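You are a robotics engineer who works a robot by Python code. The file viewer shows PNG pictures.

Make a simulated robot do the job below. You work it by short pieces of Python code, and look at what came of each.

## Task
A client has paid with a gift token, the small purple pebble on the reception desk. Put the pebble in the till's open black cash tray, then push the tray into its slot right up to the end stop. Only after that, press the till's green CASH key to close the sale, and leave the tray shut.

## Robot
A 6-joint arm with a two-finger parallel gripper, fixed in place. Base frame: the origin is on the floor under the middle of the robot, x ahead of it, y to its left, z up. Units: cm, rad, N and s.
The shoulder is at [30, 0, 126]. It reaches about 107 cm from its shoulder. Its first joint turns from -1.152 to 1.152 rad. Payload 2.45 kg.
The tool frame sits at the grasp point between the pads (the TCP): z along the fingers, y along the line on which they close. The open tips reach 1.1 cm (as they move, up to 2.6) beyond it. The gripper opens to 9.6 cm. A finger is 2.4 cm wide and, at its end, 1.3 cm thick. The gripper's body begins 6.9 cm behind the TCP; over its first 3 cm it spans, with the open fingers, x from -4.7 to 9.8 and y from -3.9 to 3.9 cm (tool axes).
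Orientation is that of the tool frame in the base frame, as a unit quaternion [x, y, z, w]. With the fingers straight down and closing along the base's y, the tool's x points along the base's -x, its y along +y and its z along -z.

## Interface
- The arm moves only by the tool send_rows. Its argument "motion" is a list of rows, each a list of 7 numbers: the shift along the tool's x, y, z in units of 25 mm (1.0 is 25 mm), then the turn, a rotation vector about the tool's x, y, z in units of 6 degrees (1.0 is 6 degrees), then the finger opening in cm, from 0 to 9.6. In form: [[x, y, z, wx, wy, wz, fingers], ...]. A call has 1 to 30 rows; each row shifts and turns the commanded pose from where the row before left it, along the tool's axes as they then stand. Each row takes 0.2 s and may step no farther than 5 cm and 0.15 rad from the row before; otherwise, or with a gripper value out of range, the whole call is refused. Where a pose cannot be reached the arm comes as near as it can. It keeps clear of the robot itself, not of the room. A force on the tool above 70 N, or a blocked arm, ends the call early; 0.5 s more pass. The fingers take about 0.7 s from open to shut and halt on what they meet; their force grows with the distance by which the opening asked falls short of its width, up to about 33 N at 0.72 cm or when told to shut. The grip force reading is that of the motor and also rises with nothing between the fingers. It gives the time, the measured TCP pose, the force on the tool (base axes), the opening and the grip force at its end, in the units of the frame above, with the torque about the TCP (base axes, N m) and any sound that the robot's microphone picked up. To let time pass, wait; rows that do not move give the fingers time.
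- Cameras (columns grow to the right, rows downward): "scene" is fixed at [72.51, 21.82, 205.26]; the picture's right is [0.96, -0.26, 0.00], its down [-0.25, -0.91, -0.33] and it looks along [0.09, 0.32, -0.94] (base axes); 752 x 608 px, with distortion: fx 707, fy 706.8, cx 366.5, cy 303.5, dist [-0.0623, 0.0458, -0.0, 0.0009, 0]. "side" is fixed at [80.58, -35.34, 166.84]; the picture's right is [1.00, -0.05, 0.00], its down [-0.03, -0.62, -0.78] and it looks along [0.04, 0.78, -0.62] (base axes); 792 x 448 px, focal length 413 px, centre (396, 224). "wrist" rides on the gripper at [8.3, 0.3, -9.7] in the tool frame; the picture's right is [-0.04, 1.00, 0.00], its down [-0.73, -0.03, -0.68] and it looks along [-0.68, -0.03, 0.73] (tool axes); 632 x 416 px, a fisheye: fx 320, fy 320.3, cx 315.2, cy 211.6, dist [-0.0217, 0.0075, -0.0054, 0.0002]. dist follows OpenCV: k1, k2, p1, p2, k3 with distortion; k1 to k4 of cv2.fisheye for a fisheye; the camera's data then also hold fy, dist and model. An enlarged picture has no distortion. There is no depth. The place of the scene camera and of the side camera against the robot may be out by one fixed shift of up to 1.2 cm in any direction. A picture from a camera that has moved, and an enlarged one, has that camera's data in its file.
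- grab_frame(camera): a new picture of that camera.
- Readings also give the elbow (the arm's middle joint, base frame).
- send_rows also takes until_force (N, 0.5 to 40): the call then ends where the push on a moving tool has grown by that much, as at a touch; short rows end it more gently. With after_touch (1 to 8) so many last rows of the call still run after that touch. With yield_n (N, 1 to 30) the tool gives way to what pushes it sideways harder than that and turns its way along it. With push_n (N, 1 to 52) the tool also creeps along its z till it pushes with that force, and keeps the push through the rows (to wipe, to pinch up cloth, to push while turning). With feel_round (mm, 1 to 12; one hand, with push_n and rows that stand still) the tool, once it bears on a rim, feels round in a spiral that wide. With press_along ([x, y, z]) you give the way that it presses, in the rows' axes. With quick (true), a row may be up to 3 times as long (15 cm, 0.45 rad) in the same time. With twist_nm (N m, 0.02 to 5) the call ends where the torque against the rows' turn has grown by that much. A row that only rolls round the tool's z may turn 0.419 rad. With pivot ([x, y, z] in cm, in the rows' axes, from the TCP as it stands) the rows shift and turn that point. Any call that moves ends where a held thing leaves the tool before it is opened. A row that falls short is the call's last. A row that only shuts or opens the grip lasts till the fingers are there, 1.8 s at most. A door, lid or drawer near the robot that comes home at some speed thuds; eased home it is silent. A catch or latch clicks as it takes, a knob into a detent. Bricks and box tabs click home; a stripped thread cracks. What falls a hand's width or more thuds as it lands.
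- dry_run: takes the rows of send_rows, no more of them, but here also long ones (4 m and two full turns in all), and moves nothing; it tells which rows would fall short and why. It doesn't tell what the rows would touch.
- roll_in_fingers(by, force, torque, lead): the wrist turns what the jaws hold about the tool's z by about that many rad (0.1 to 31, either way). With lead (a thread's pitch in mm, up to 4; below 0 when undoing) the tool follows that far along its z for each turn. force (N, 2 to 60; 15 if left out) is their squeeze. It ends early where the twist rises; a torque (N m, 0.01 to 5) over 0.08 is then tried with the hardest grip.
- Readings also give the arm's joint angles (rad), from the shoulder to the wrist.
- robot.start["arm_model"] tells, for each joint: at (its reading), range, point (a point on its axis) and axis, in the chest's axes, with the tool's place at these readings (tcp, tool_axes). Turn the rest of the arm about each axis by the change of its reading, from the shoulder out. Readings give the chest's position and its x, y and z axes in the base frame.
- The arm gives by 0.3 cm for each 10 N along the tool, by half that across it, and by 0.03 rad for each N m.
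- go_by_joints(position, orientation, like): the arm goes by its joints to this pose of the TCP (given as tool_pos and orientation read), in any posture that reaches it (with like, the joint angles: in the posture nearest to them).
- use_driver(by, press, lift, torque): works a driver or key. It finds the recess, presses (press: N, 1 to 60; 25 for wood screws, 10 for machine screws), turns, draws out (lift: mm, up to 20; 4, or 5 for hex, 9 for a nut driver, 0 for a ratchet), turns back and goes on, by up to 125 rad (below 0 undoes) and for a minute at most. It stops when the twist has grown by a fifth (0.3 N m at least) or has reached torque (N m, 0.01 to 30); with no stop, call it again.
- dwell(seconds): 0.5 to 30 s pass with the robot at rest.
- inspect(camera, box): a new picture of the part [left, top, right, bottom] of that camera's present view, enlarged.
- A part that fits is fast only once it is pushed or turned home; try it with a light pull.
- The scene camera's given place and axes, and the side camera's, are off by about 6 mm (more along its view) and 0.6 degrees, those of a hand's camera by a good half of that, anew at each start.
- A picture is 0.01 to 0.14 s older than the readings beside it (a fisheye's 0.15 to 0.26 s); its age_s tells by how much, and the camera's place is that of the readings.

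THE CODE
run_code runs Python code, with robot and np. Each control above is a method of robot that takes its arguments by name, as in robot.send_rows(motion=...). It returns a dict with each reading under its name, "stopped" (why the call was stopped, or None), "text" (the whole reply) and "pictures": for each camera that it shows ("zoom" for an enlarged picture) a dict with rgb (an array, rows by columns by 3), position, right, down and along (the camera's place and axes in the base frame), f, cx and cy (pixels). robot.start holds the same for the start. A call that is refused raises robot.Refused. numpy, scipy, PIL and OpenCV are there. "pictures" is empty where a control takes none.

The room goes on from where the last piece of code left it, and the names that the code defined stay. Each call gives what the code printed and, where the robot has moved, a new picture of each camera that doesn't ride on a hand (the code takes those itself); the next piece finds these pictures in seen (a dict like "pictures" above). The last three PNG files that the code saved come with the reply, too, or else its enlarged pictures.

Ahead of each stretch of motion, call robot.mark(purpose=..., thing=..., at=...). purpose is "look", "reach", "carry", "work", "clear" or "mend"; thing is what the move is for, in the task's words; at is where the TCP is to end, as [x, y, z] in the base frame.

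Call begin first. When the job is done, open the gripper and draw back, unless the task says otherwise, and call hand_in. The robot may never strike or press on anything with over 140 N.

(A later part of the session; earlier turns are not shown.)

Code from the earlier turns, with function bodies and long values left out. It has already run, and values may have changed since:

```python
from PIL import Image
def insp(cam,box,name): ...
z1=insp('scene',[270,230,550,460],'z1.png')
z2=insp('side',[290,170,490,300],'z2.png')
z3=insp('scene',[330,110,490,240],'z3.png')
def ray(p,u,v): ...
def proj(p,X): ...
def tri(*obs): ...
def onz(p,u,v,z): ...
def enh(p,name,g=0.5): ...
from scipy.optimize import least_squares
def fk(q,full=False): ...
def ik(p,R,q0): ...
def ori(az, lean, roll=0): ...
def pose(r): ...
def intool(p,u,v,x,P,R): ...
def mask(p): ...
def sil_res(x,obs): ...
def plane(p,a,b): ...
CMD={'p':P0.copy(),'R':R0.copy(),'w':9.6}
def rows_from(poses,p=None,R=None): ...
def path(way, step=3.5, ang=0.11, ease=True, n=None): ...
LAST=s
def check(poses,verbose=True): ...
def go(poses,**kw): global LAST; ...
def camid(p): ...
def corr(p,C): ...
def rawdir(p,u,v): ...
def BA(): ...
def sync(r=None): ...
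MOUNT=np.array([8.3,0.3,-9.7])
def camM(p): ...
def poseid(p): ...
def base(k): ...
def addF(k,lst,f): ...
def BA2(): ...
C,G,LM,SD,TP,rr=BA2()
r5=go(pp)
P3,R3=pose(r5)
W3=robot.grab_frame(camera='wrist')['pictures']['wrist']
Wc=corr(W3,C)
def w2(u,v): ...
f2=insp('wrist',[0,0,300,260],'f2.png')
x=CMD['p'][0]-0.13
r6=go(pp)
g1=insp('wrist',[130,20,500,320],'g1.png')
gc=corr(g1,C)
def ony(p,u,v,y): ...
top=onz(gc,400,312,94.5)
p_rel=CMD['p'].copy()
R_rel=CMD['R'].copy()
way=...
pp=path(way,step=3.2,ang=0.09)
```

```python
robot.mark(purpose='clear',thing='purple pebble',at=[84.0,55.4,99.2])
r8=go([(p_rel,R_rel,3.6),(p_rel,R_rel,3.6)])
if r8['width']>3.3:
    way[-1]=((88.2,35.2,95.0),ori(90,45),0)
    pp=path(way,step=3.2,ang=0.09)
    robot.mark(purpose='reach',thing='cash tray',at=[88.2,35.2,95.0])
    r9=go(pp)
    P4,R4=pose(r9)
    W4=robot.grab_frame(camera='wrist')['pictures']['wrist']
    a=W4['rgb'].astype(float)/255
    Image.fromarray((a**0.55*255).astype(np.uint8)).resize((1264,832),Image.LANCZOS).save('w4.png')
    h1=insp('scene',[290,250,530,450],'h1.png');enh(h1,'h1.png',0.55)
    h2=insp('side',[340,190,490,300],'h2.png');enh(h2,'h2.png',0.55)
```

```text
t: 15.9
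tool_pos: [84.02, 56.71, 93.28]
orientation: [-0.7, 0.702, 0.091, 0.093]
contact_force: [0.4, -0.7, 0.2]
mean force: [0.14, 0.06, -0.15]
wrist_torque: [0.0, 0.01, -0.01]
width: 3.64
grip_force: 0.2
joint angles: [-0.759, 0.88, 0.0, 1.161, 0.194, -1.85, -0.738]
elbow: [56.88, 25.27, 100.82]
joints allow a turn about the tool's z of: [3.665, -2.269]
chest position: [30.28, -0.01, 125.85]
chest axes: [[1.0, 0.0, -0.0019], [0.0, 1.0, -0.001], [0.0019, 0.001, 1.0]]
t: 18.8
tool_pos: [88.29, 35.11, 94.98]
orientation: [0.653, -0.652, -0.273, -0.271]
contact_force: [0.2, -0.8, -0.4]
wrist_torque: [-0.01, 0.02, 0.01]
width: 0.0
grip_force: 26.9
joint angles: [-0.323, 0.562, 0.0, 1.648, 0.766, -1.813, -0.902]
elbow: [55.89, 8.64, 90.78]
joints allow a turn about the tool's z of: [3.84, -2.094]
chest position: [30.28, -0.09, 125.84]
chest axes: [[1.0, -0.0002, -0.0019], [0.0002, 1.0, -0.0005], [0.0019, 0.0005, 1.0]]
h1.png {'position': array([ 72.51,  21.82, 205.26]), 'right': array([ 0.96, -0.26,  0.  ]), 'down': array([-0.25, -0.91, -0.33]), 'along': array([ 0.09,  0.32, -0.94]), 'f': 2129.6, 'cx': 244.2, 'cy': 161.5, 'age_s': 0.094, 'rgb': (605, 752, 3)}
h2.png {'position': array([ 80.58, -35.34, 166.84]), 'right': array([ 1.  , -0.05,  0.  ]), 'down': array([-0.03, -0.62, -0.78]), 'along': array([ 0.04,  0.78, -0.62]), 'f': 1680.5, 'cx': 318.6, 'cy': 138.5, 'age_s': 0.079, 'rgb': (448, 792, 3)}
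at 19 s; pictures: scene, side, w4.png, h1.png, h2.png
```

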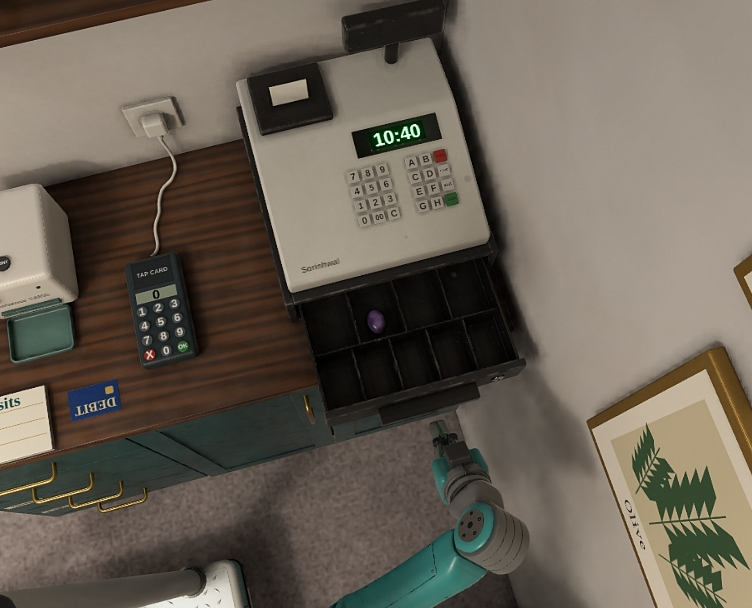

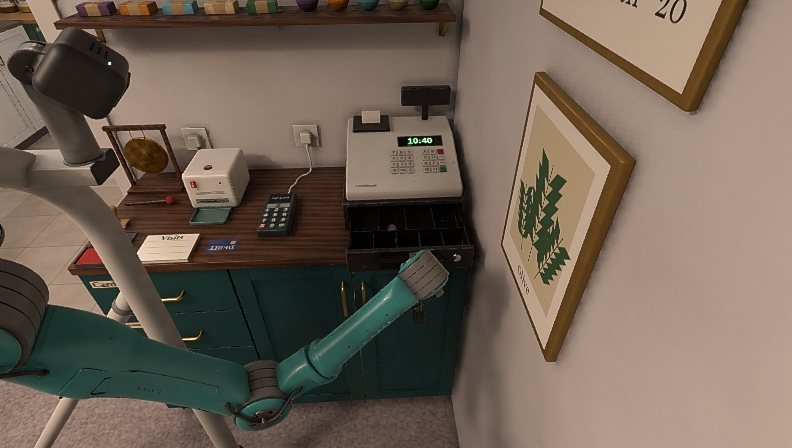

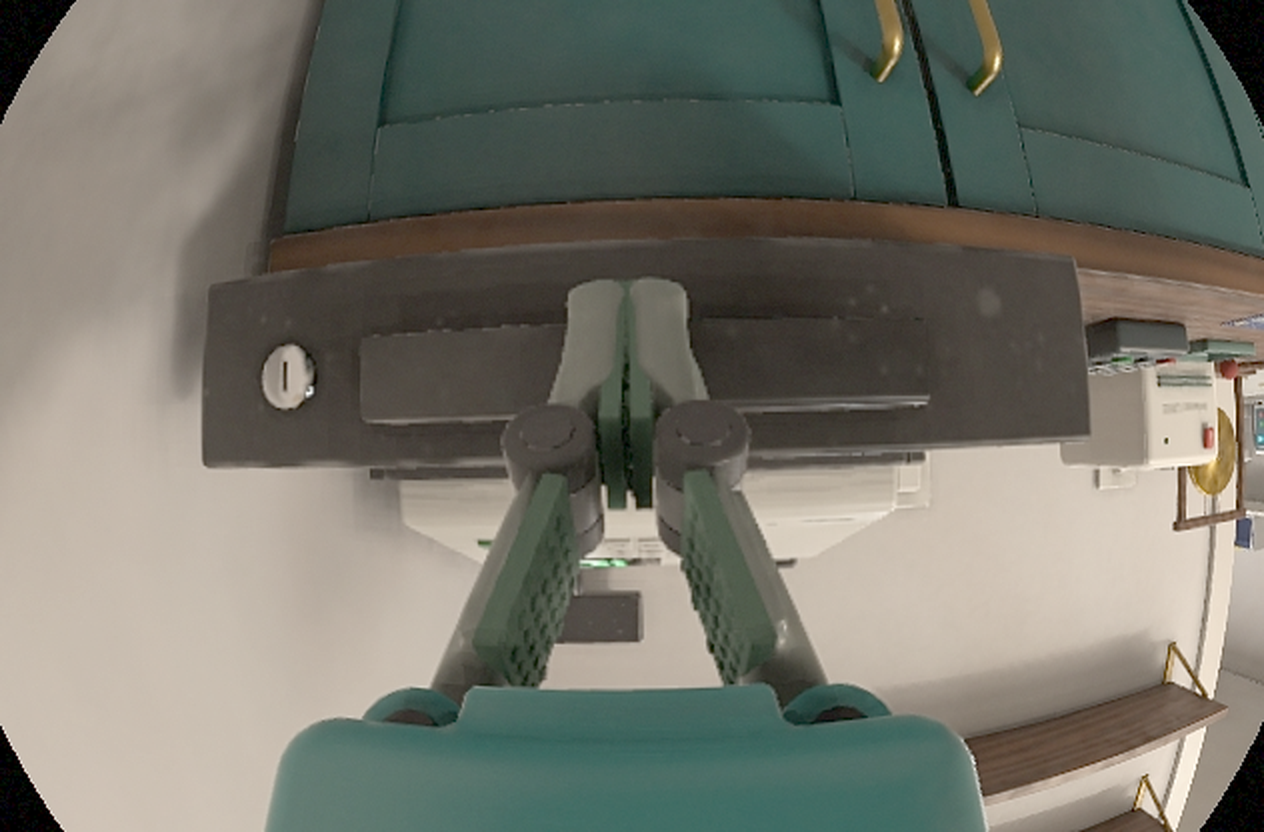

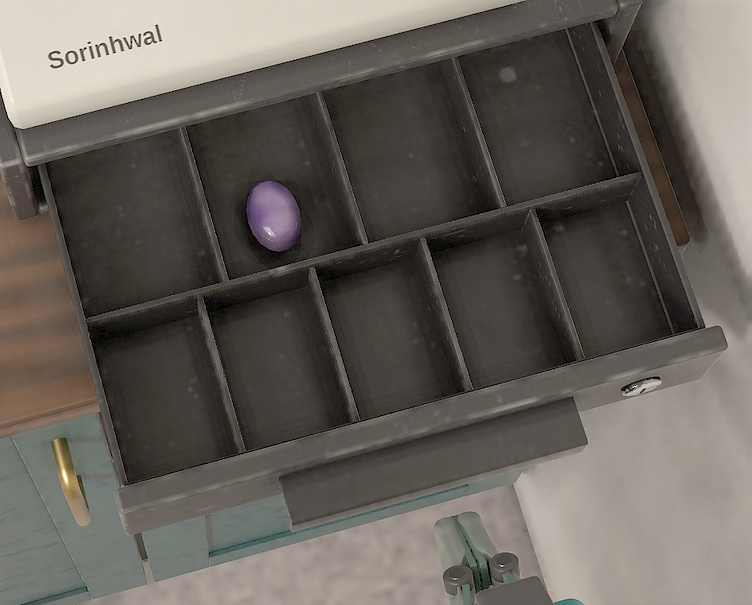

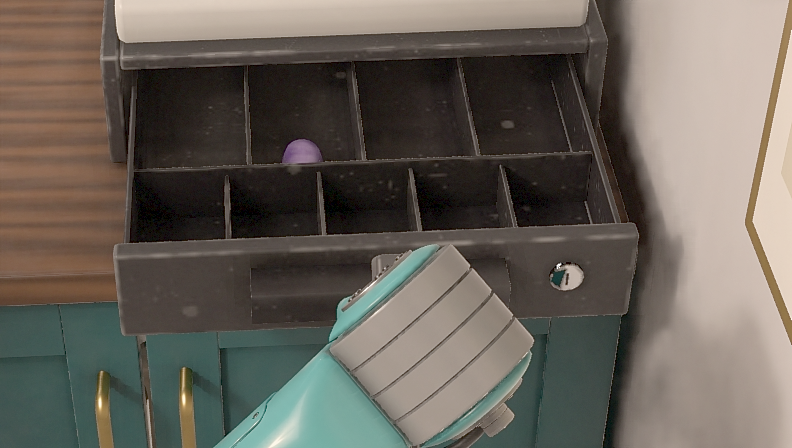

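```python
Wc=corr(W4,C)
for n,u,v in [('h bottom',730,317),('h top',790,397),('h R bottom',362,338),('h R top',364,422),('h L bottom',925,320),('h L top',928,398)]:
    print(n,ony(Wc,*w2(u,v),39.8))
for n,u,v in [('panel bottom',630,239),('panel top',790,452),('lock',286,376)]:
    print(n,ony(Wc,*w2(u,v),42.3))
print('foremost',P4+R4@np.array([-1.2,0,2.45]))
for n,a_,b_ in [('side wall L front bottom',(h1,36,217),(h2,126,162)),('side wall L top',(h1,18,158),(h2,119,54)),('slab front bottom L',(h1,24,165),(h2,122,70)),('slab front bottom R',(h1,615,14),(h2,586,52))]:
    print(n,tri((corr(a_[0],C),*a_[1:]),(corr(b_[0],C),*b_[1:])))
i1=insp('wrist',[250,110,380,240],'i1.png');enh(i1,'i1.png',0.55)
i2=insp('scene',[415,405,475,465],'i2.png');enh(i2,'i2.png',0.55)
```

```text
h bottom [85.68 39.8  92.39]
h top [84.14 39.8  94.58]
h R bottom [96.06 39.8  92.5 ]
h R top [95.96 39.8  94.92]
h L bottom [79.94 39.8  92.45]
h L top [80.02 39.8  94.69]
panel bottom [88.34 42.3  89.29]
panel top [83.62 42.3  96.09]
lock [100.28  42.3   93.11]
foremost [88.28 37.69 94.11]
side wall L front bottom (array([71.28, 61.55, 88.24]), [0.01, 0.01])
side wall L top (array([71.37, 61.78, 97.87]), [0.12, 0.12])
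slab front bottom L (array([71.52, 61.83, 96.44]), [0.07, 0.07])
slab front bottom R (array([104.91,  61.69,  96.71]), [0.04, 0.04])
i1.png {'position': array([88.07, 22.69, 95.87]), 'right': array([-1.  ,  0.02,  0.03]), 'down': array([0.03, 0.04, 1.  ]), 'along': array([ 0.02,  1.  , -0.04]), 'f': 1478.2, 'cx': 316.8, 'cy': 496.1, 'age_s': 0.22, 'rgb': (632, 632, 3)}
i2.png {'position': array([ 72.51,  21.82, 205.26]), 'right': array([ 0.96, -0.26,  0.  ]), 'down': array([-0.25, -0.91, -0.33]), 'along': array([ 0.09,  0.32, -0.94]), 'f': 7060.3, 'cx': -410.4, 'cy': -1015.0, 'age_s': 0.094, 'rgb': (605, 752, 3)}
at 19 s; pictures: i1.png, i2.png
```

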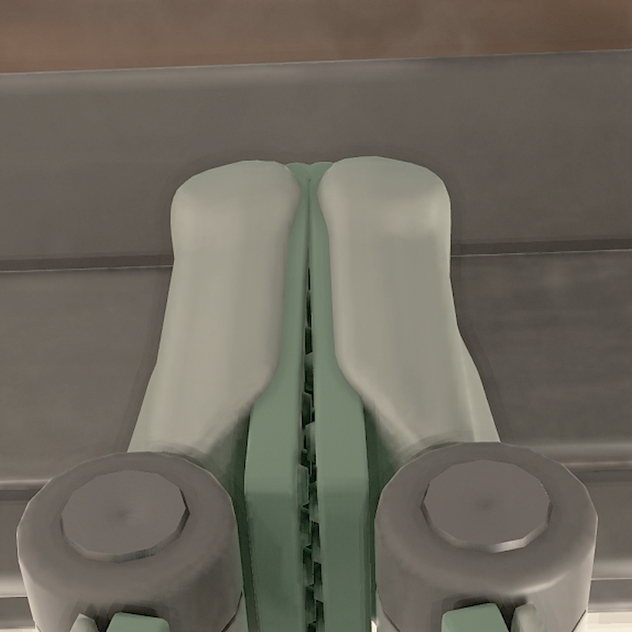

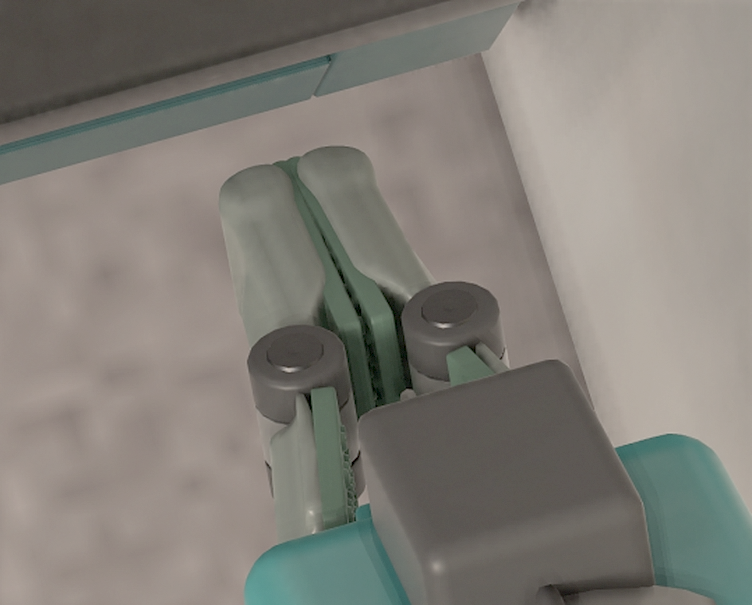

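```python
sync();CMD['w']=0
Rp=ori(90,45)
ys=[36.2,37.2]+list(np.arange(38.7,54.3,1.55))+list(np.arange(54.7,57.6,0.25))
pp=[(np.array([88.15,y,94.6 if i else 94.7]),Rp,0) for i,y in enumerate(ys)]
print(len(pp),robot.dry_run(motion=rows_from(pp))['text'])
robot.mark(purpose='work',thing='cash tray',at=[88.15,55.5,94.6])
r10=go(pp,until_force=15)
j1=insp('scene',[270,220,520,400],'j1.png');enh(j1,'j1.png',0.55)
j2=insp('side',[330,170,490,260],'j2.png');enh(j2,'j2.png',0.55)
W5=robot.grab_frame(camera='wrist')['pictures']['wrist']
a=W5['rgb'].astype(float)/255
Image.fromarray((a**0.55*255).astype(np.uint8)).resize((1264,832),Image.LANCZOS).save('w5.png')
```

```text
25 every row is in reach
t: 27.8
tool_pos: [88.19, 54.81, 94.21]
orientation: [0.656, -0.655, -0.269, -0.262]
contact_force: [-1.3, -5.1, 0.1]
wrist_torque: [-0.04, 0.03, 0.01]
width: 0.0
grip_force: 27.5
joint angles: [-0.593, 0.745, 0.0, 1.3, 0.62, -1.557, -0.827]
elbow: [57.52, 18.7, 96.08]
joints allow a turn about the tool's z of: [3.84, -2.094]
chest position: [30.28, -0.04, 125.84]
chest axes: [[1.0, 0.0002, -0.0019], [-0.0002, 1.0, -0.0007], [0.0019, 0.0007, 1.0]]
heard: click
stopped in row 17: the force on the tool changed by as much as was asked; the commanded pose now lies on the row's line, as far along as the tool got
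j1.png {'position': array([ 72.51,  21.82, 205.26]), 'right': array([ 0.96, -0.26,  0.  ]), 'down': array([-0.25, -0.91, -0.33]), 'along': array([ 0.09,  0.32, -0.94]), 'f': 2120.6, 'cx': 290.1, 'cy': 283.0, 'age_s': 0.107, 'rgb': (605, 752, 3)}
j2.png {'position': array([ 80.58, -35.34, 166.84]), 'right': array([ 1.  , -0.05,  0.  ]), 'down': array([-0.03, -0.62, -0.78]), 'along': array([ 0.04,  0.78, -0.62]), 'f': 2042.5, 'cx': 326.7, 'cy': 268.6, 'age_s': 0.092, 'rgb': (448, 792, 3)}
at 28 s; pictures: scene, side, j1.png, j2.png, w5.png
```

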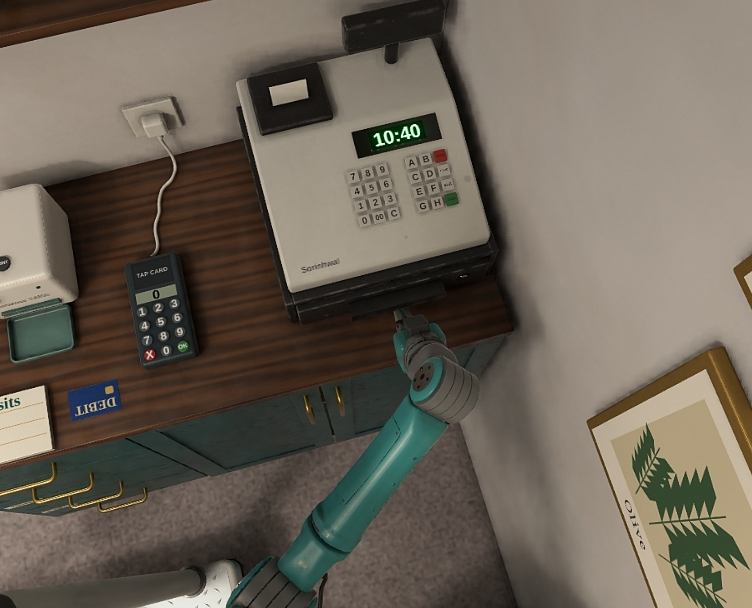

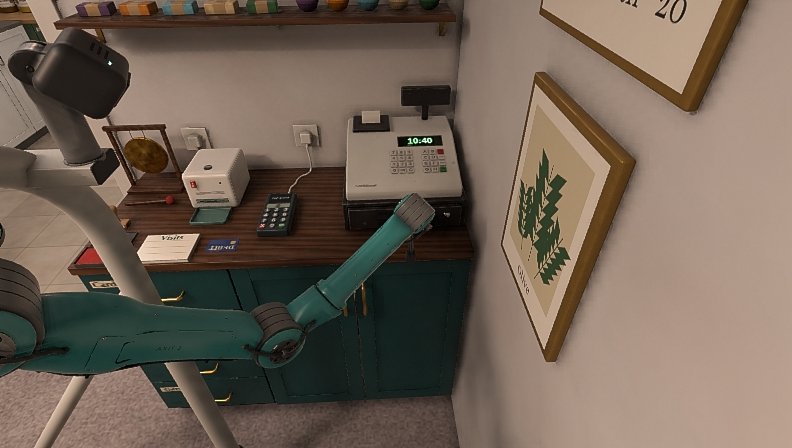

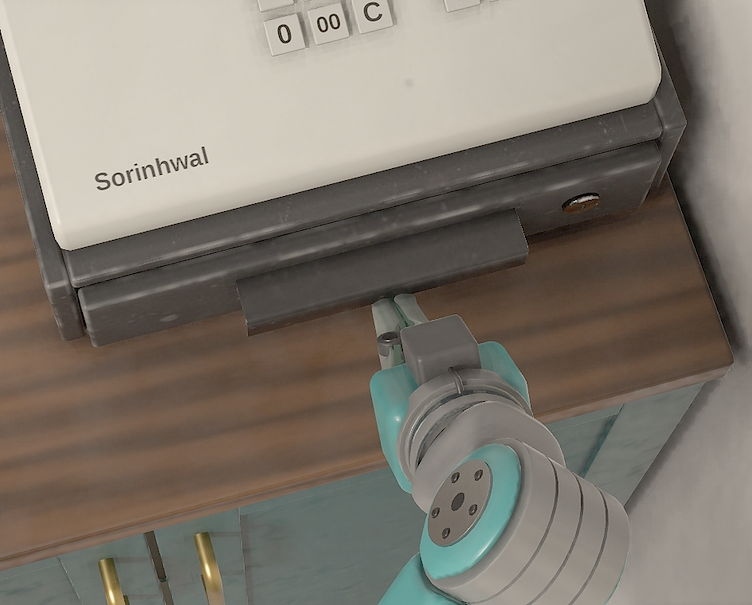

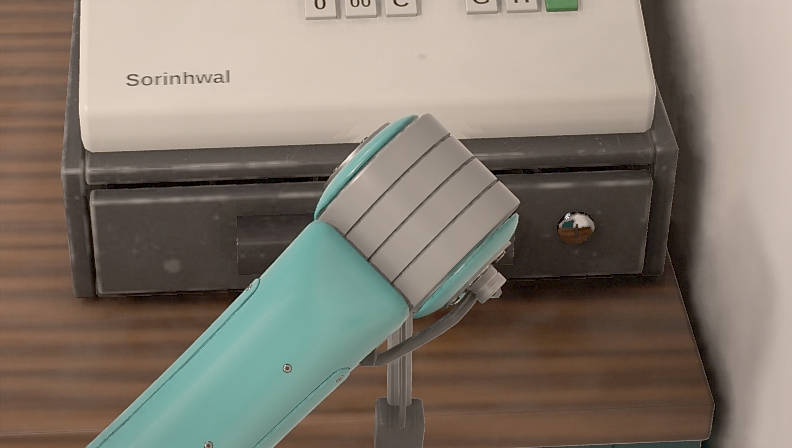

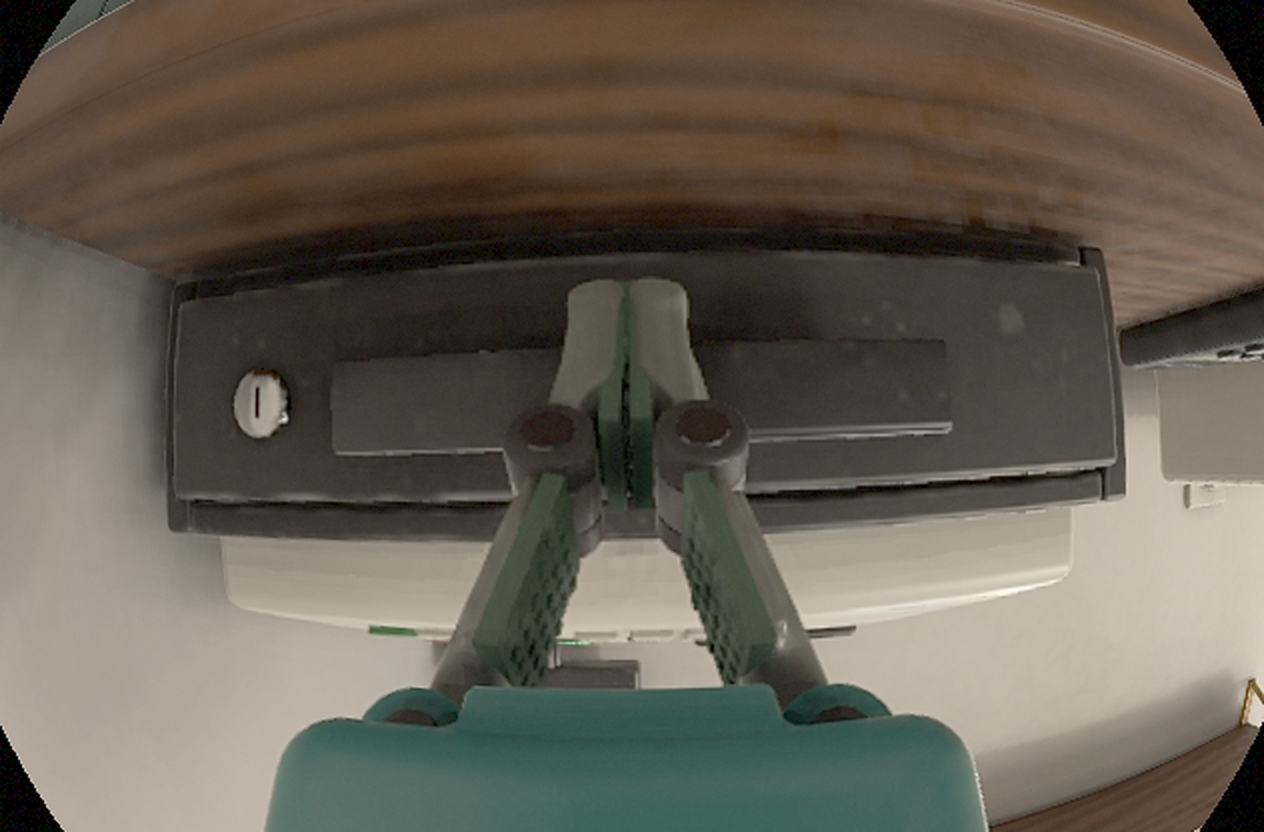

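```python
k1=insp('scene',[275,280,335,335],'k1.png');enh(k1,'k1.png',0.5)
k2=insp('side',[335,192,385,236],'k2.png');enh(k2,'k2.png',0.5)
k3=insp('scene',[450,235,510,295],'k3.png');enh(k3,'k3.png',0.5)
print('lock',tri((corr(j1,C),581,204),(corr(j2,C),576,228)),'was',LM['lock'])
print('handle L',tri((corr(j1,C),247,327),(corr(j2,C),238,245)),'was',LM['handle top front L'])
print('handle root L',tri((corr(j1,C),236,281),(corr(j2,C),237,216)),'was',LM['handle root L'])
print('panel TLB',tri((corr(j1,C),79,289),(corr(j2,C),90,190)),'was',LM['pTLB'])
print('slab',tri((corr(j1,C),74,287),(corr(j2,C),87,184)))
```

```text
k1.png {'position': array([ 72.51,  21.82, 205.26]), 'right': array([ 0.96, -0.26,  0.  ]), 'down': array([-0.25, -0.91, -0.33]), 'along': array([ 0.09,  0.32, -0.94]), 'f': 7769.6, 'cx': 1052.7, 'cy': 258.9, 'age_s': 0.107, 'rgb': (605, 752, 3)}
k2.png {'position': array([ 80.58, -35.34, 166.84]), 'right': array([ 1.  , -0.05,  0.  ]), 'down': array([-0.03, -0.62, -0.78]), 'along': array([ 0.04,  0.78, -0.62]), 'f': 4201.2, 'cx': 762.5, 'cy': 325.8, 'age_s': 0.092, 'rgb': (448, 792, 3)}
k3.png {'position': array([ 72.51,  21.82, 205.26]), 'right': array([ 0.96, -0.26,  0.  ]), 'down': array([-0.25, -0.91, -0.33]), 'along': array([ 0.09,  0.32, -0.94]), 'f': 7109.4, 'cx': -767.1, 'cy': 690.5, 'age_s': 0.107, 'rgb': (605, 752, 3)}
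lock (array([100.38,  60.16,  93.27]), [0.01, 0.01]) was [100.39  41.98  93.29]
handle L (array([80.21, 57.57, 94.91]), [0.05, 0.05]) was [80.23 39.91 94.62]
handle root L (array([80.26, 60.27, 94.98]), [0.0, 0.0]) was [80.33 42.16 95.03]
panel TLB (array([71.78, 61.62, 96.27]), [0.07, 0.07]) was [71.91 43.56 96.26]
slab (array([71.59, 61.66, 96.67]), [0.02, 0.02])
at 28 s; pictures: k1.png, k2.png, k3.png
```

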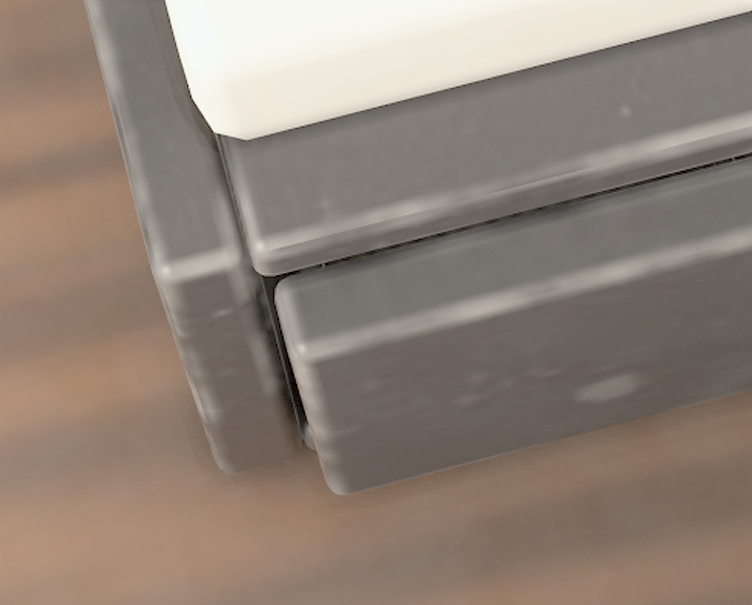

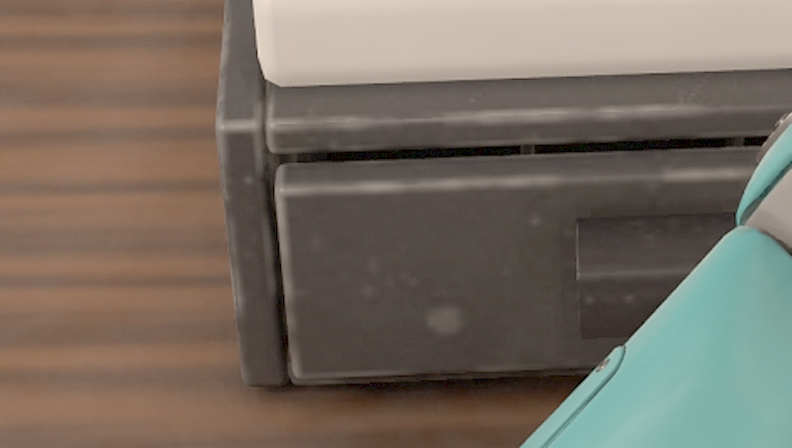

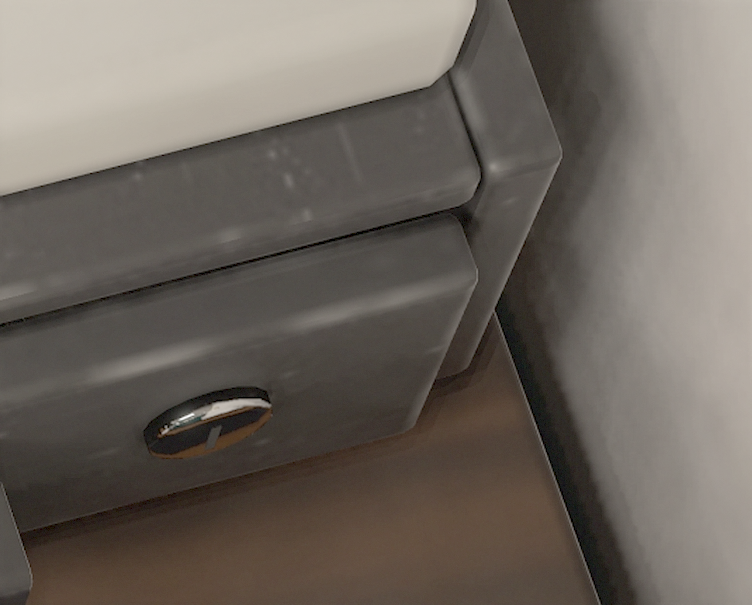

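```python
KEY=np.array([100.25,70.22,103.4])
ey=LM['VOID']-LM['CASH'];ey[0]=0;ey/=np.linalg.norm(ey);ex=np.array([1.,0,0]);nK=np.cross(ex,ey);print(nK)
KB=np.array([ex,ey,nK])
for uv in [(534,394),(590,382),(602,436),(545,450)]:
    o,d=ray(corr(z3,C),*uv);X=o+d*((LM['CASH']-o)@nK)/(d@nK);print(KB@(X-LM['CASH']))
CP_T=np.array([1.1,1.0,2.42])
def tipcloud():
    g=np.array(np.meshgrid(np.linspace(-1.2,1.2,13),np.linspace(-1,1,15),np.linspace(2.5,-2.5,26))).reshape(3,-1).T
    g[:,1]*=np.interp(g[:,2],[-2.5,0,2.5],[2.0,1.5,1.4]);return g
TC=tipcloud()
for az in (40,45,50,55,60):
  for lean in (44,48,52):
    R=ori(az,lean);p=KEY-R@CP_T
    q,e=ik(p-0.5*nK,R,LAST['joint angles']);q2,e2=ik(p+2.5*nK,R,q)
    L=(p+TC@R.T-KEY)@KB.T
    def low(cx,cy,m=0.4):
        k=(abs(L[:,0]-cx)<0.95+m)&(abs(L[:,1]-cy)<0.95+m);return round(L[k,2].min(),2) if k.any() else 9
    print(az,lean,p,'q4',q[3].round(2),q2[3].round(2),'e',round(e,2),'cash',low(0,0,0),'H',low(-2.45,0),'SUB',low(0,2.43),'F',low(-2.45,2.43),'cam',p+R@np.array([9.8,0,-6.9]))
```

```text
[ 0.   -0.29  0.96]
[-0.98  0.94  0.  ]
[1.04 0.88 0.  ]
[ 0.96 -1.06  0.  ]
[-1.12 -1.05  0.  ]
40 44 [100.21  68.88 105.9 ] q4 0.54 0.63 e 0.0 cash -0.21 H 1.09 SUB 0.54 F 3.83 cam [ 91.14  61.27 104.06]
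40 48 [100.08  68.77 105.84] q4 0.67 0.75 e 0.0 cash -0.21 H 1.02 SUB 0.61 F 9 cam [ 91.13  61.26 103.17]
40 52 [ 99.95  68.66 105.76] q4 0.77 0.84 e 0.0 cash -0.21 H 0.81 SUB 0.68 F 9 cam [ 91.16  61.29 102.28]
45 44 [100.33  68.88 105.9 ] q4 0.54 0.62 e 0.0 cash -0.2 H 1.12 SUB 0.52 F 4.13 cam [ 91.95  60.51 104.06]
45 48 [100.21  68.76 105.84] q4 0.67 0.74 e 0.0 cash -0.2 H 1.05 SUB 0.6 F 9 cam [ 91.94  60.5  103.17]
45 52 [100.09  68.64 105.76] q4 0.77 0.83 e 0.0 cash -0.2 H 0.83 SUB 0.67 F 9 cam [ 91.98  60.53 102.28]
50 44 [100.44  68.9  105.9 ] q4 0.51 0.6 e 0.0 cash -0.19 H 1.31 SUB 0.51 F 9 cam [ 92.83  59.82 104.06]
50 48 [100.33  68.76 105.84] q4 0.65 0.73 e 0.0 cash -0.2 H 1.08 SUB 0.59 F 9 cam [ 92.82  59.81 103.17]
50 52 [100.23  68.64 105.76] q4 0.75 0.82 e 0.0 cash -0.2 H 1.01 SUB 0.67 F 9 cam [ 92.85  59.85 102.28]
55 44 [100.56  68.92 105.9 ] q4 0.46 0.56 e 0.0 cash -0.18 H 1.34 SUB 0.41 F 9 cam [ 93.77  59.22 104.06]
55 48 [100.46  68.78 105.84] q4 0.62 0.69 e 0.0 cash -0.19 H 1.27 SUB 0.59 F 9 cam [ 93.76  59.2  103.17]
55 52 [100.36  68.64 105.76] q4 0.72 0.79 e 0.0 cash -0.19 H 1.04 SUB 0.66 F 9 cam [ 93.78  59.24 102.28]
60 44 [100.67  68.95 105.9 ] q4 0.35 0.49 e 0.0 cash -0.18 H 1.54 SUB 0.41 F 9 cam [ 94.75  58.69 104.06]
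60 48 [100.58  68.8  105.84] q4 0.55 0.64 e 0.0 cash -0.18 H 1.46 SUB 0.58 F 9 cam [ 94.74  58.68 103.17]
60 52 [100.5   68.65 105.76] q4 0.67 0.74 e 0.0 cash -0.18 H 1.23 SUB 0.66 F 9 cam [ 94.77  58.72 102.28]
at 28 s; pictures: none, as the robot has not moved
```

```python
sync();CMD['w']=0
RK=ori(50,48)
AIM=KEY+KB.T@np.array([0.1,-0.15,0])
pk=AIM-RK@CP_T
hov=pk+2.2*nK
way=[((88.6,53.6,96.2),ori(88,45),0),((91,55.3,103.5),ori(75,46),0),((96,62,108.3),ori(58,48),0),(hov,RK,0)]
pp=path(way,step=3.0,ang=0.09);print(len(pp),hov);check(pp)
for p,R,_ in pp: print('foremost',p+R@np.array([-1.2,0,2.5]),'lowest',p+R@np.array([1.2,0,2.5]))
print('till front top',tri((corr(j1,C),66,228),(corr(j2,C),88,120)))
```

```text
12 [100.43  67.98 107.9 ]
[88.34 54.14 95.  ] 0.0 [-0.58  0.74  0.    1.32  0.62 -1.56 -0.82] e0.00 elb [57.58 18.33 95.87] cam [88.2  42.32 93.06]
[88.71 53.61 96.66] 0.0 [-0.58  0.74  0.    1.36  0.61 -1.57 -0.77] e0.00 elb [57.69 18.18 95.88] cam [88.13 41.82 94.59]
[89.43 53.98 99.38] 0.0 [-0.59  0.76  0.    1.39  0.57 -1.57 -0.68] e0.00 elb [58.09 18.8  96.63] cam [87.92 42.28 97.24]
[ 90.32  54.7  102.04] 0.0 [-0.6   0.8   0.    1.4   0.52 -1.56 -0.6 ] e0.00 elb [58.63 19.7  97.77] cam [87.89 43.18 99.84]
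[ 91.33  55.62 104.06] 0.0 [-0.62  0.83  0.    1.39  0.46 -1.54 -0.52] e0.00 elb [59.06 20.65 98.91] cam [ 88.    44.34 101.77]
[ 92.58  57.15 105.86] 0.0 [-0.64  0.87  0.    1.35  0.4  -1.5  -0.44] e0.00 elb [ 59.5   21.93 100.42] cam [ 88.35  46.19 103.46]
[ 94.01  59.17 107.39] 0.0 [-0.66  0.92  0.    1.28  0.33 -1.44 -0.37] e0.00 elb [ 59.93  23.45 102.34] cam [ 88.91  48.62 104.87]
[ 95.51  61.33 108.24] 0.0 [-0.69  0.97  0.    1.2   0.26 -1.37 -0.29] e0.00 elb [ 60.2   24.96 104.3 ] cam [ 89.58  51.25 105.61]
[ 97.03  63.39 108.29] 0.0 [-0.71  1.03  0.    1.08  0.21 -1.3  -0.24] e0.00 elb [ 60.52  26.28 106.4 ] cam [ 90.5   53.7  105.63]
[ 98.65  65.57 108.21] 0.0 [-0.73  1.09  0.    0.94  0.16 -1.21 -0.19] e0.00 elb [ 60.97  27.66 109.21] cam [ 91.63  56.23 105.54]
[ 99.83  67.17 108.03] 0.0 [-0.74  1.15  0.    0.8   0.12 -1.13 -0.15] e0.00 elb [ 61.33  28.67 111.76] cam [ 92.48  58.08 105.37]
[100.43  67.98 107.9 ] 0.0 [-0.75  1.19  0.    0.72  0.11 -1.08 -0.14] e0.00 elb [ 61.52  29.2  113.33] cam [ 92.92  59.03 105.23]
every row is in reach
foremost [88.36 56.75 94.06] lowest [88.33 55.04 92.38]
foremost [88.84 56.22 95.74] lowest [88.76 54.53 94.04]
foremost [89.77 56.58 98.48] lowest [89.55 54.91 96.77]
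foremost [ 90.86  57.28 101.16] lowest [90.51 55.64 99.44]
foremost [ 92.08  58.14 103.19] lowest [ 91.61  56.55 101.46]
foremost [ 93.53  59.61 105.02] lowest [ 92.94  58.08 103.28]
foremost [ 95.16  61.56 106.58] lowest [ 94.45  60.09 104.81]
foremost [ 96.86  63.62 107.45] lowest [ 96.04  62.23 105.67]
foremost [ 98.52  65.6  107.51] lowest [ 97.62  64.27 105.73]
foremost [100.25  67.7  107.43] lowest [ 99.28  66.41 105.64]
foremost [101.5   69.23 107.25] lowest [100.49  67.99 105.47]
foremost [102.14  70.02 107.12] lowest [101.11  68.79 105.33]
till front top (array([71.89, 63.89, 99.68]), [0.12, 0.12])
at 28 s; pictures: scene, side
```

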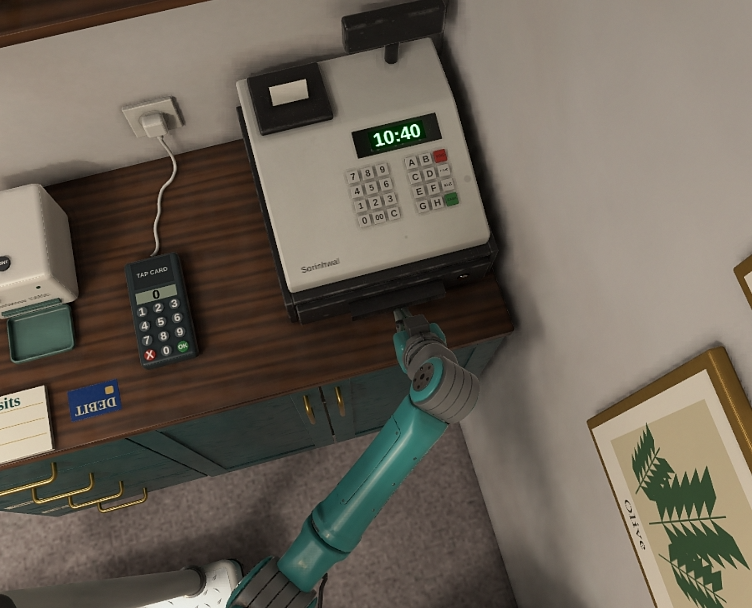

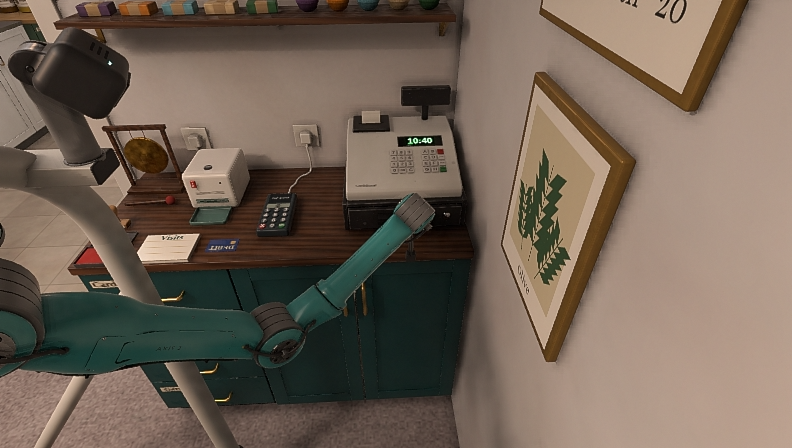

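```python
robot.mark(purpose='reach',thing='green CASH key',at=list(map(float,hov)))
r11=go(pp)
P6,R6=pose(r11)
W6=robot.grab_frame(camera='wrist')['pictures']['wrist']
m1=insp('wrist',[220,70,440,250],'m1.png');enh(m1,'m1.png',0.7)
m2=insp('scene',[410,160,500,240],'m2.png');enh(m2,'m2.png',0.7)
m3=insp('side',[405,135,475,190],'m3.png');enh(m3,'m3.png',0.7)
```

```text
t: 31.3
tool_pos: [100.55, 67.71, 108.47]
orientation: [-0.383, 0.826, 0.174, 0.376]
contact_force: [-0.7, 0.6, -0.1]
wrist_torque: [0.01, 0.01, -0.02]
width: 0.0
grip_force: 26.4
joint angles: [-0.745, 1.176, 0.0, 0.768, 0.103, -1.096, -0.127]
elbow: [61.53, 28.99, 112.78]
joints allow a turn about the tool's z of: [3.142, -2.793]
chest position: [30.29, 0.0, 125.84]
chest axes: [[1.0, 0.0, -0.002], [0.0, 1.0, -0.0011], [0.002, 0.0011, 1.0]]
m1.png {'position': array([ 92.03,  58.26, 108.44]), 'right': array([-0.75,  0.67,  0.03]), 'down': array([ 0.  , -0.04,  1.  ]), 'along': array([0.67, 0.75, 0.03]), 'f': 812.5, 'cx': 269.2, 'cy': 469.7, 'age_s': 0.228, 'rgb': (632, 632, 3)}
m2.png {'position': array([ 72.51,  21.82, 205.26]), 'right': array([ 0.96, -0.26,  0.  ]), 'down': array([-0.25, -0.91, -0.33]), 'along': array([ 0.09,  0.32, -0.94]), 'f': 5311.7, 'cx': -290.9, 'cy': 1082.9, 'age_s': 0.101, 'rgb': (605, 752, 3)}
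m3.png {'position': array([ 80.58, -35.34, 166.84]), 'right': array([ 1.  , -0.05,  0.  ]), 'down': array([-0.03, -0.62, -0.78]), 'along': array([ 0.04,  0.78, -0.62]), 'f': 3361.0, 'cx': 37.6, 'cy': 724.9, 'age_s': 0.086, 'rgb': (448, 792, 3)}
at 31 s; pictures: scene, side, m1.png, m2.png, m3.png
```

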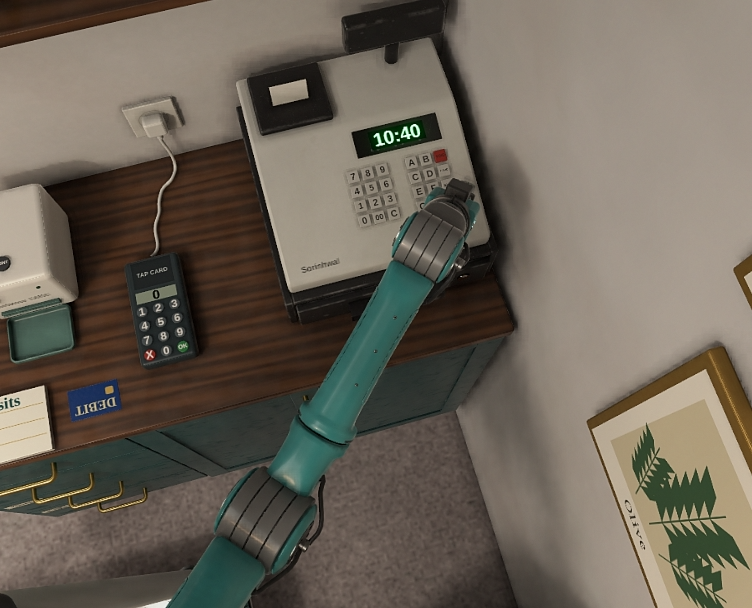

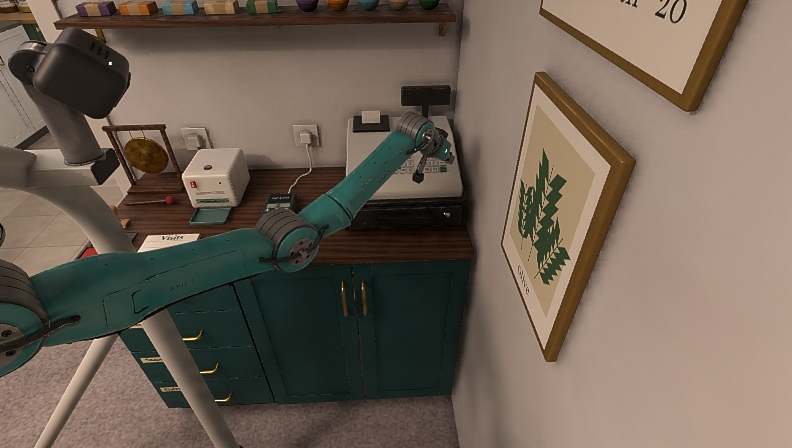

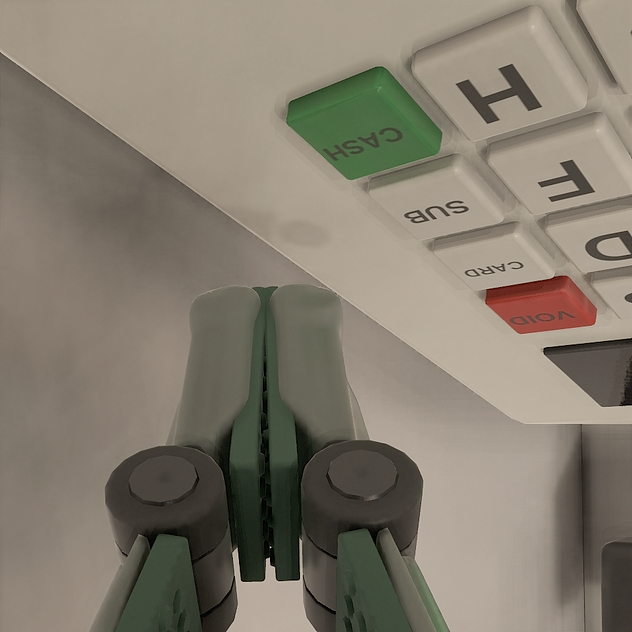

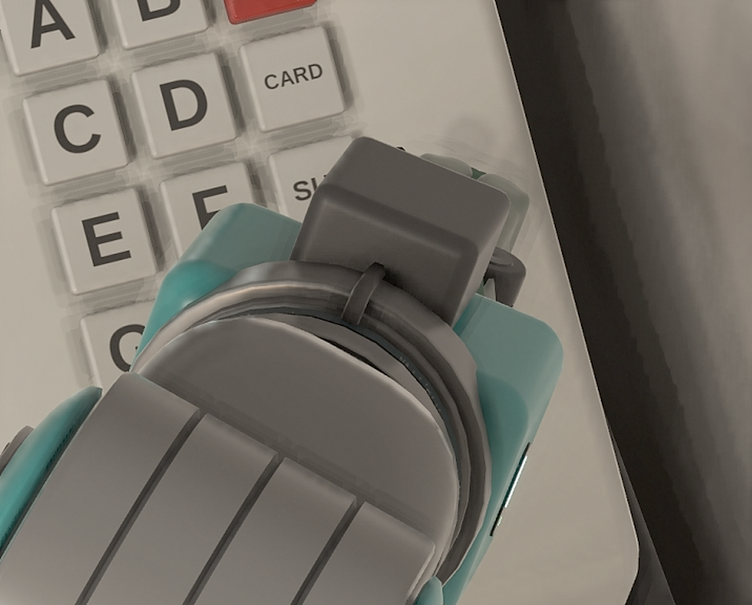

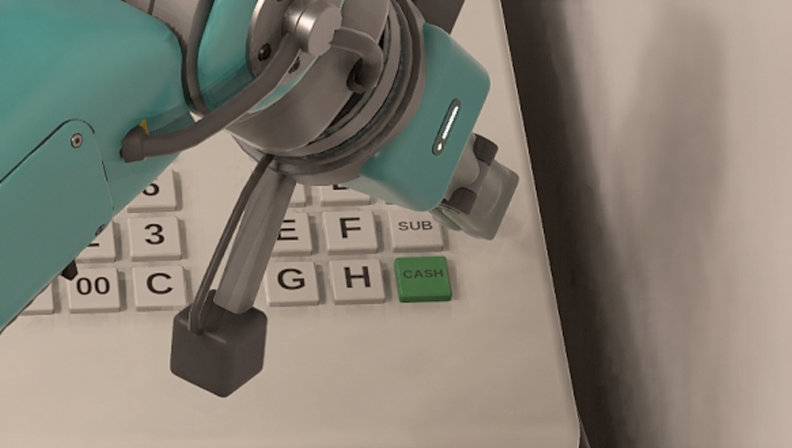

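```python
mc=corr(m1,C)
def onkeys(p,u,v):
    o,d=ray(corr(p,C),u,v);return o+d*((LM['CASH']-o)@nK)/(d@nK)
pairs=[((568,413),(364,144)),((502,431),(499,94)),((550,347),(437,212)),((533,280),(494,269)),((514,212),(542,319)),((534,394),(441,150)),((590,382),(349,180)),((601,435),(287,119)),((545,448),(381,87))]
X=np.array([onkeys(z3,*a) for a,b in pairs]);U=np.array([b for a,b in pairs],float)
r=least_squares(lambda t:(proj(mc,X+t)-U).ravel(),np.zeros(3));print('shift',r.x,r.fun.round(1))
cen=X[5:].mean(0)+r.x;print('key centre',cen,'earlier',KEY)
print('tri',tri((mc,364,144),(corr(z3,C),568,413)),tri((mc,364,144),(corr(m3,C),423,274)))
Pc=W6['position']-R6@MOUNT;print(Pc,P6,fk(r11['joint angles'])[0])
for u,v in [(340,296),(305,286),(265,288),(225,288),(193,300)]: print(intool(mc,u,v,1.1,Pc,R6))
print('key in tool',R6.T@(cen-Pc))
print('contact pt rel key',KB@(Pc+R6@CP_T-cen))
print('side proj of tip',proj(corr(m3,C),[Pc+R6@np.array([1.1,-1.3,2.42]),Pc+R6@np.array([-1.1,-1.3,2.42])]))
```

```text
shift [-0.31 -0.37  0.1 ] [-0.  -2.6 -0.1  0.  -0.7 -1.2 -1.3 -2.  -0.2 -5.9  3.6  5.6 -5.3  2.9
 -4.6  4.   6.9 -2.4]
key centre [ 99.95  69.8  103.35] earlier [100.25  70.22 103.4 ]
tri (array([100.29,  70.26, 103.22]), [0.02, 0.02]) (array([100.29,  70.32, 103.24]), [0.03, 0.03])
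[100.51  67.81 108.33] [100.55  67.71 108.47] [100.34  67.7  108.66]
[1.1  1.25 2.39]
[1.1  0.68 2.75]
[1.1  0.01 2.73]
[ 1.1  -0.67  2.78]
[ 1.1  -1.19  2.42]
key in tool [2.99 1.72 4.14]
contact pt rel key [0.51 0.26 2.59]
side proj of tip [[492.13 244.4 ]
 [516.91 187.21]]
at 31 s; pictures: none, as the robot has not moved
```

```python
pairs2=pairs[:5]+[((483,364),(566,180))]
X2=np.array([onkeys(z3,*a) for a,b in pairs2]);U2=np.array([b for a,b in pairs2],float)
r=least_squares(lambda t:(proj(mc,X2+t)-U2).ravel(),np.zeros(3));print('shift',r.x,r.fun.round(1))
cen0=X[5:].mean(0);print('centre (fixed cams)',cen0,'text',X[0])
print('contact rel key A',KB@(Pc+R6@np.array([1.15,0.9,2.55])-cen0),'B',KB@(Pc+R6@np.array([1.15,0.9,2.55])-cen0-r.x))
print('scene proj far tip centre',proj(corr(m2,C),[Pc+R6@np.array([-1.2,0,2.5])]),'seen approx (478,170)')
```

```text
shift [-0.4  -0.54  0.19] [-1.1 -1.   0.7  1.1 -0.8  1.  -0.8  0.6  0.8 -3.1  1.1  0.7]
centre (fixed cams) [100.26  70.17 103.26] text [100.29  70.22 103.27]
contact rel key A [ 0.32 -0.12  2.68] B [0.72 0.34 2.34]
scene proj far tip centre [[470.02 187.16]] seen approx (478,170)
at 31 s; pictures: none, as the robot has not moved
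```

```python
CMD['p'],CMD['R'],CMD['w']=P6.copy(),R6.copy(),0
top=P6+KB.T@np.array([-0.45,-0.3,-2.5])
hs=[1.6,0.8,0.45,0.2,0.0,-0.2,-0.4,-0.6,-0.8,-1.0,-1.2]
pp=[(top+h*nK+(KB.T@np.array([0.15,0.1,0]) if i==0 else 0),R6,0) for i,h in enumerate(hs)]
pp+=[(top+(-1.2+1.2)*nK,R6,0),(top+(-1.2+3.0)*nK,R6,0)]
print(robot.dry_run(motion=rows_from(pp))['text'])
robot.mark(purpose='work',thing='green CASH key',at=list(map(float,top-0.4*nK)))
r12=go(pp,until_force=7,after_touch=2)
print('rel',KB@(np.array(r12['tool_pos'])-top))
n1_=insp('scene',[330,100,510,240],'n1.png')
n2_=insp('side',[335,80,490,240],'n2.png');enh(n2_,'n2.png',0.7)
n3_=insp('wrist',[220,70,520,290],'n3.png');enh(n3_,'n3.png',0.7)
```

```text
every row is in reach
t: 34.9
tool_pos: [100.12, 67.38, 108.45]
orientation: [-0.383, 0.826, 0.175, 0.375]
contact_force: [0.9, 0.9, 0.9]
wrist_torque: [0.0, 0.02, 0.0]
width: 0.0
grip_force: 26.5
joint angles: [-0.747, 1.157, 0.0, 0.815, 0.101, -1.124, -0.124]
elbow: [61.14, 28.83, 112.06]
joints allow a turn about the tool's z of: [3.142, -2.793]
a touch in row 10; it went on from row 12
chest position: [30.29, 0.0, 125.84]
chest axes: [[1.0, 0.0001, -0.002], [-0.0001, 1.0, -0.0011], [0.002, 0.0011, 1.0]]
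heard: click
rel [ 0.02 -0.02  2.58]
n1.png {'position': array([ 72.51,  21.82, 205.26]), 'right': array([ 0.96, -0.26,  0.  ]), 'down': array([-0.25, -0.91, -0.33]), 'along': array([ 0.09,  0.32, -0.94]), 'f': 2935.3, 'cx': 152.4, 'cy': 860.0, 'age_s': 0.112, 'rgb': (605, 752, 3)}
n2.png {'position': array([ 80.58, -35.34, 166.84]), 'right': array([ 1.  , -0.05,  0.  ]), 'down': array([-0.03, -0.62, -0.78]), 'along': array([ 0.04,  0.78, -0.62]), 'f': 1155.3, 'cx': 349.8, 'cy': 403.2, 'age_s': 0.097, 'rgb': (448, 792, 3)}
n3.png {'position': array([ 91.4 ,  58.03, 108.58]), 'right': array([-0.74,  0.67,  0.03]), 'down': array([ 0.01, -0.04,  1.  ]), 'along': array([0.67, 0.74, 0.03]), 'f': 546.2, 'cx': 180.9, 'cy': 390.7, 'age_s': 0.238, 'rgb': (632, 632, 3)}
at 35 s; pictures: scene, side, n1.png, n2.png, n3.png
```

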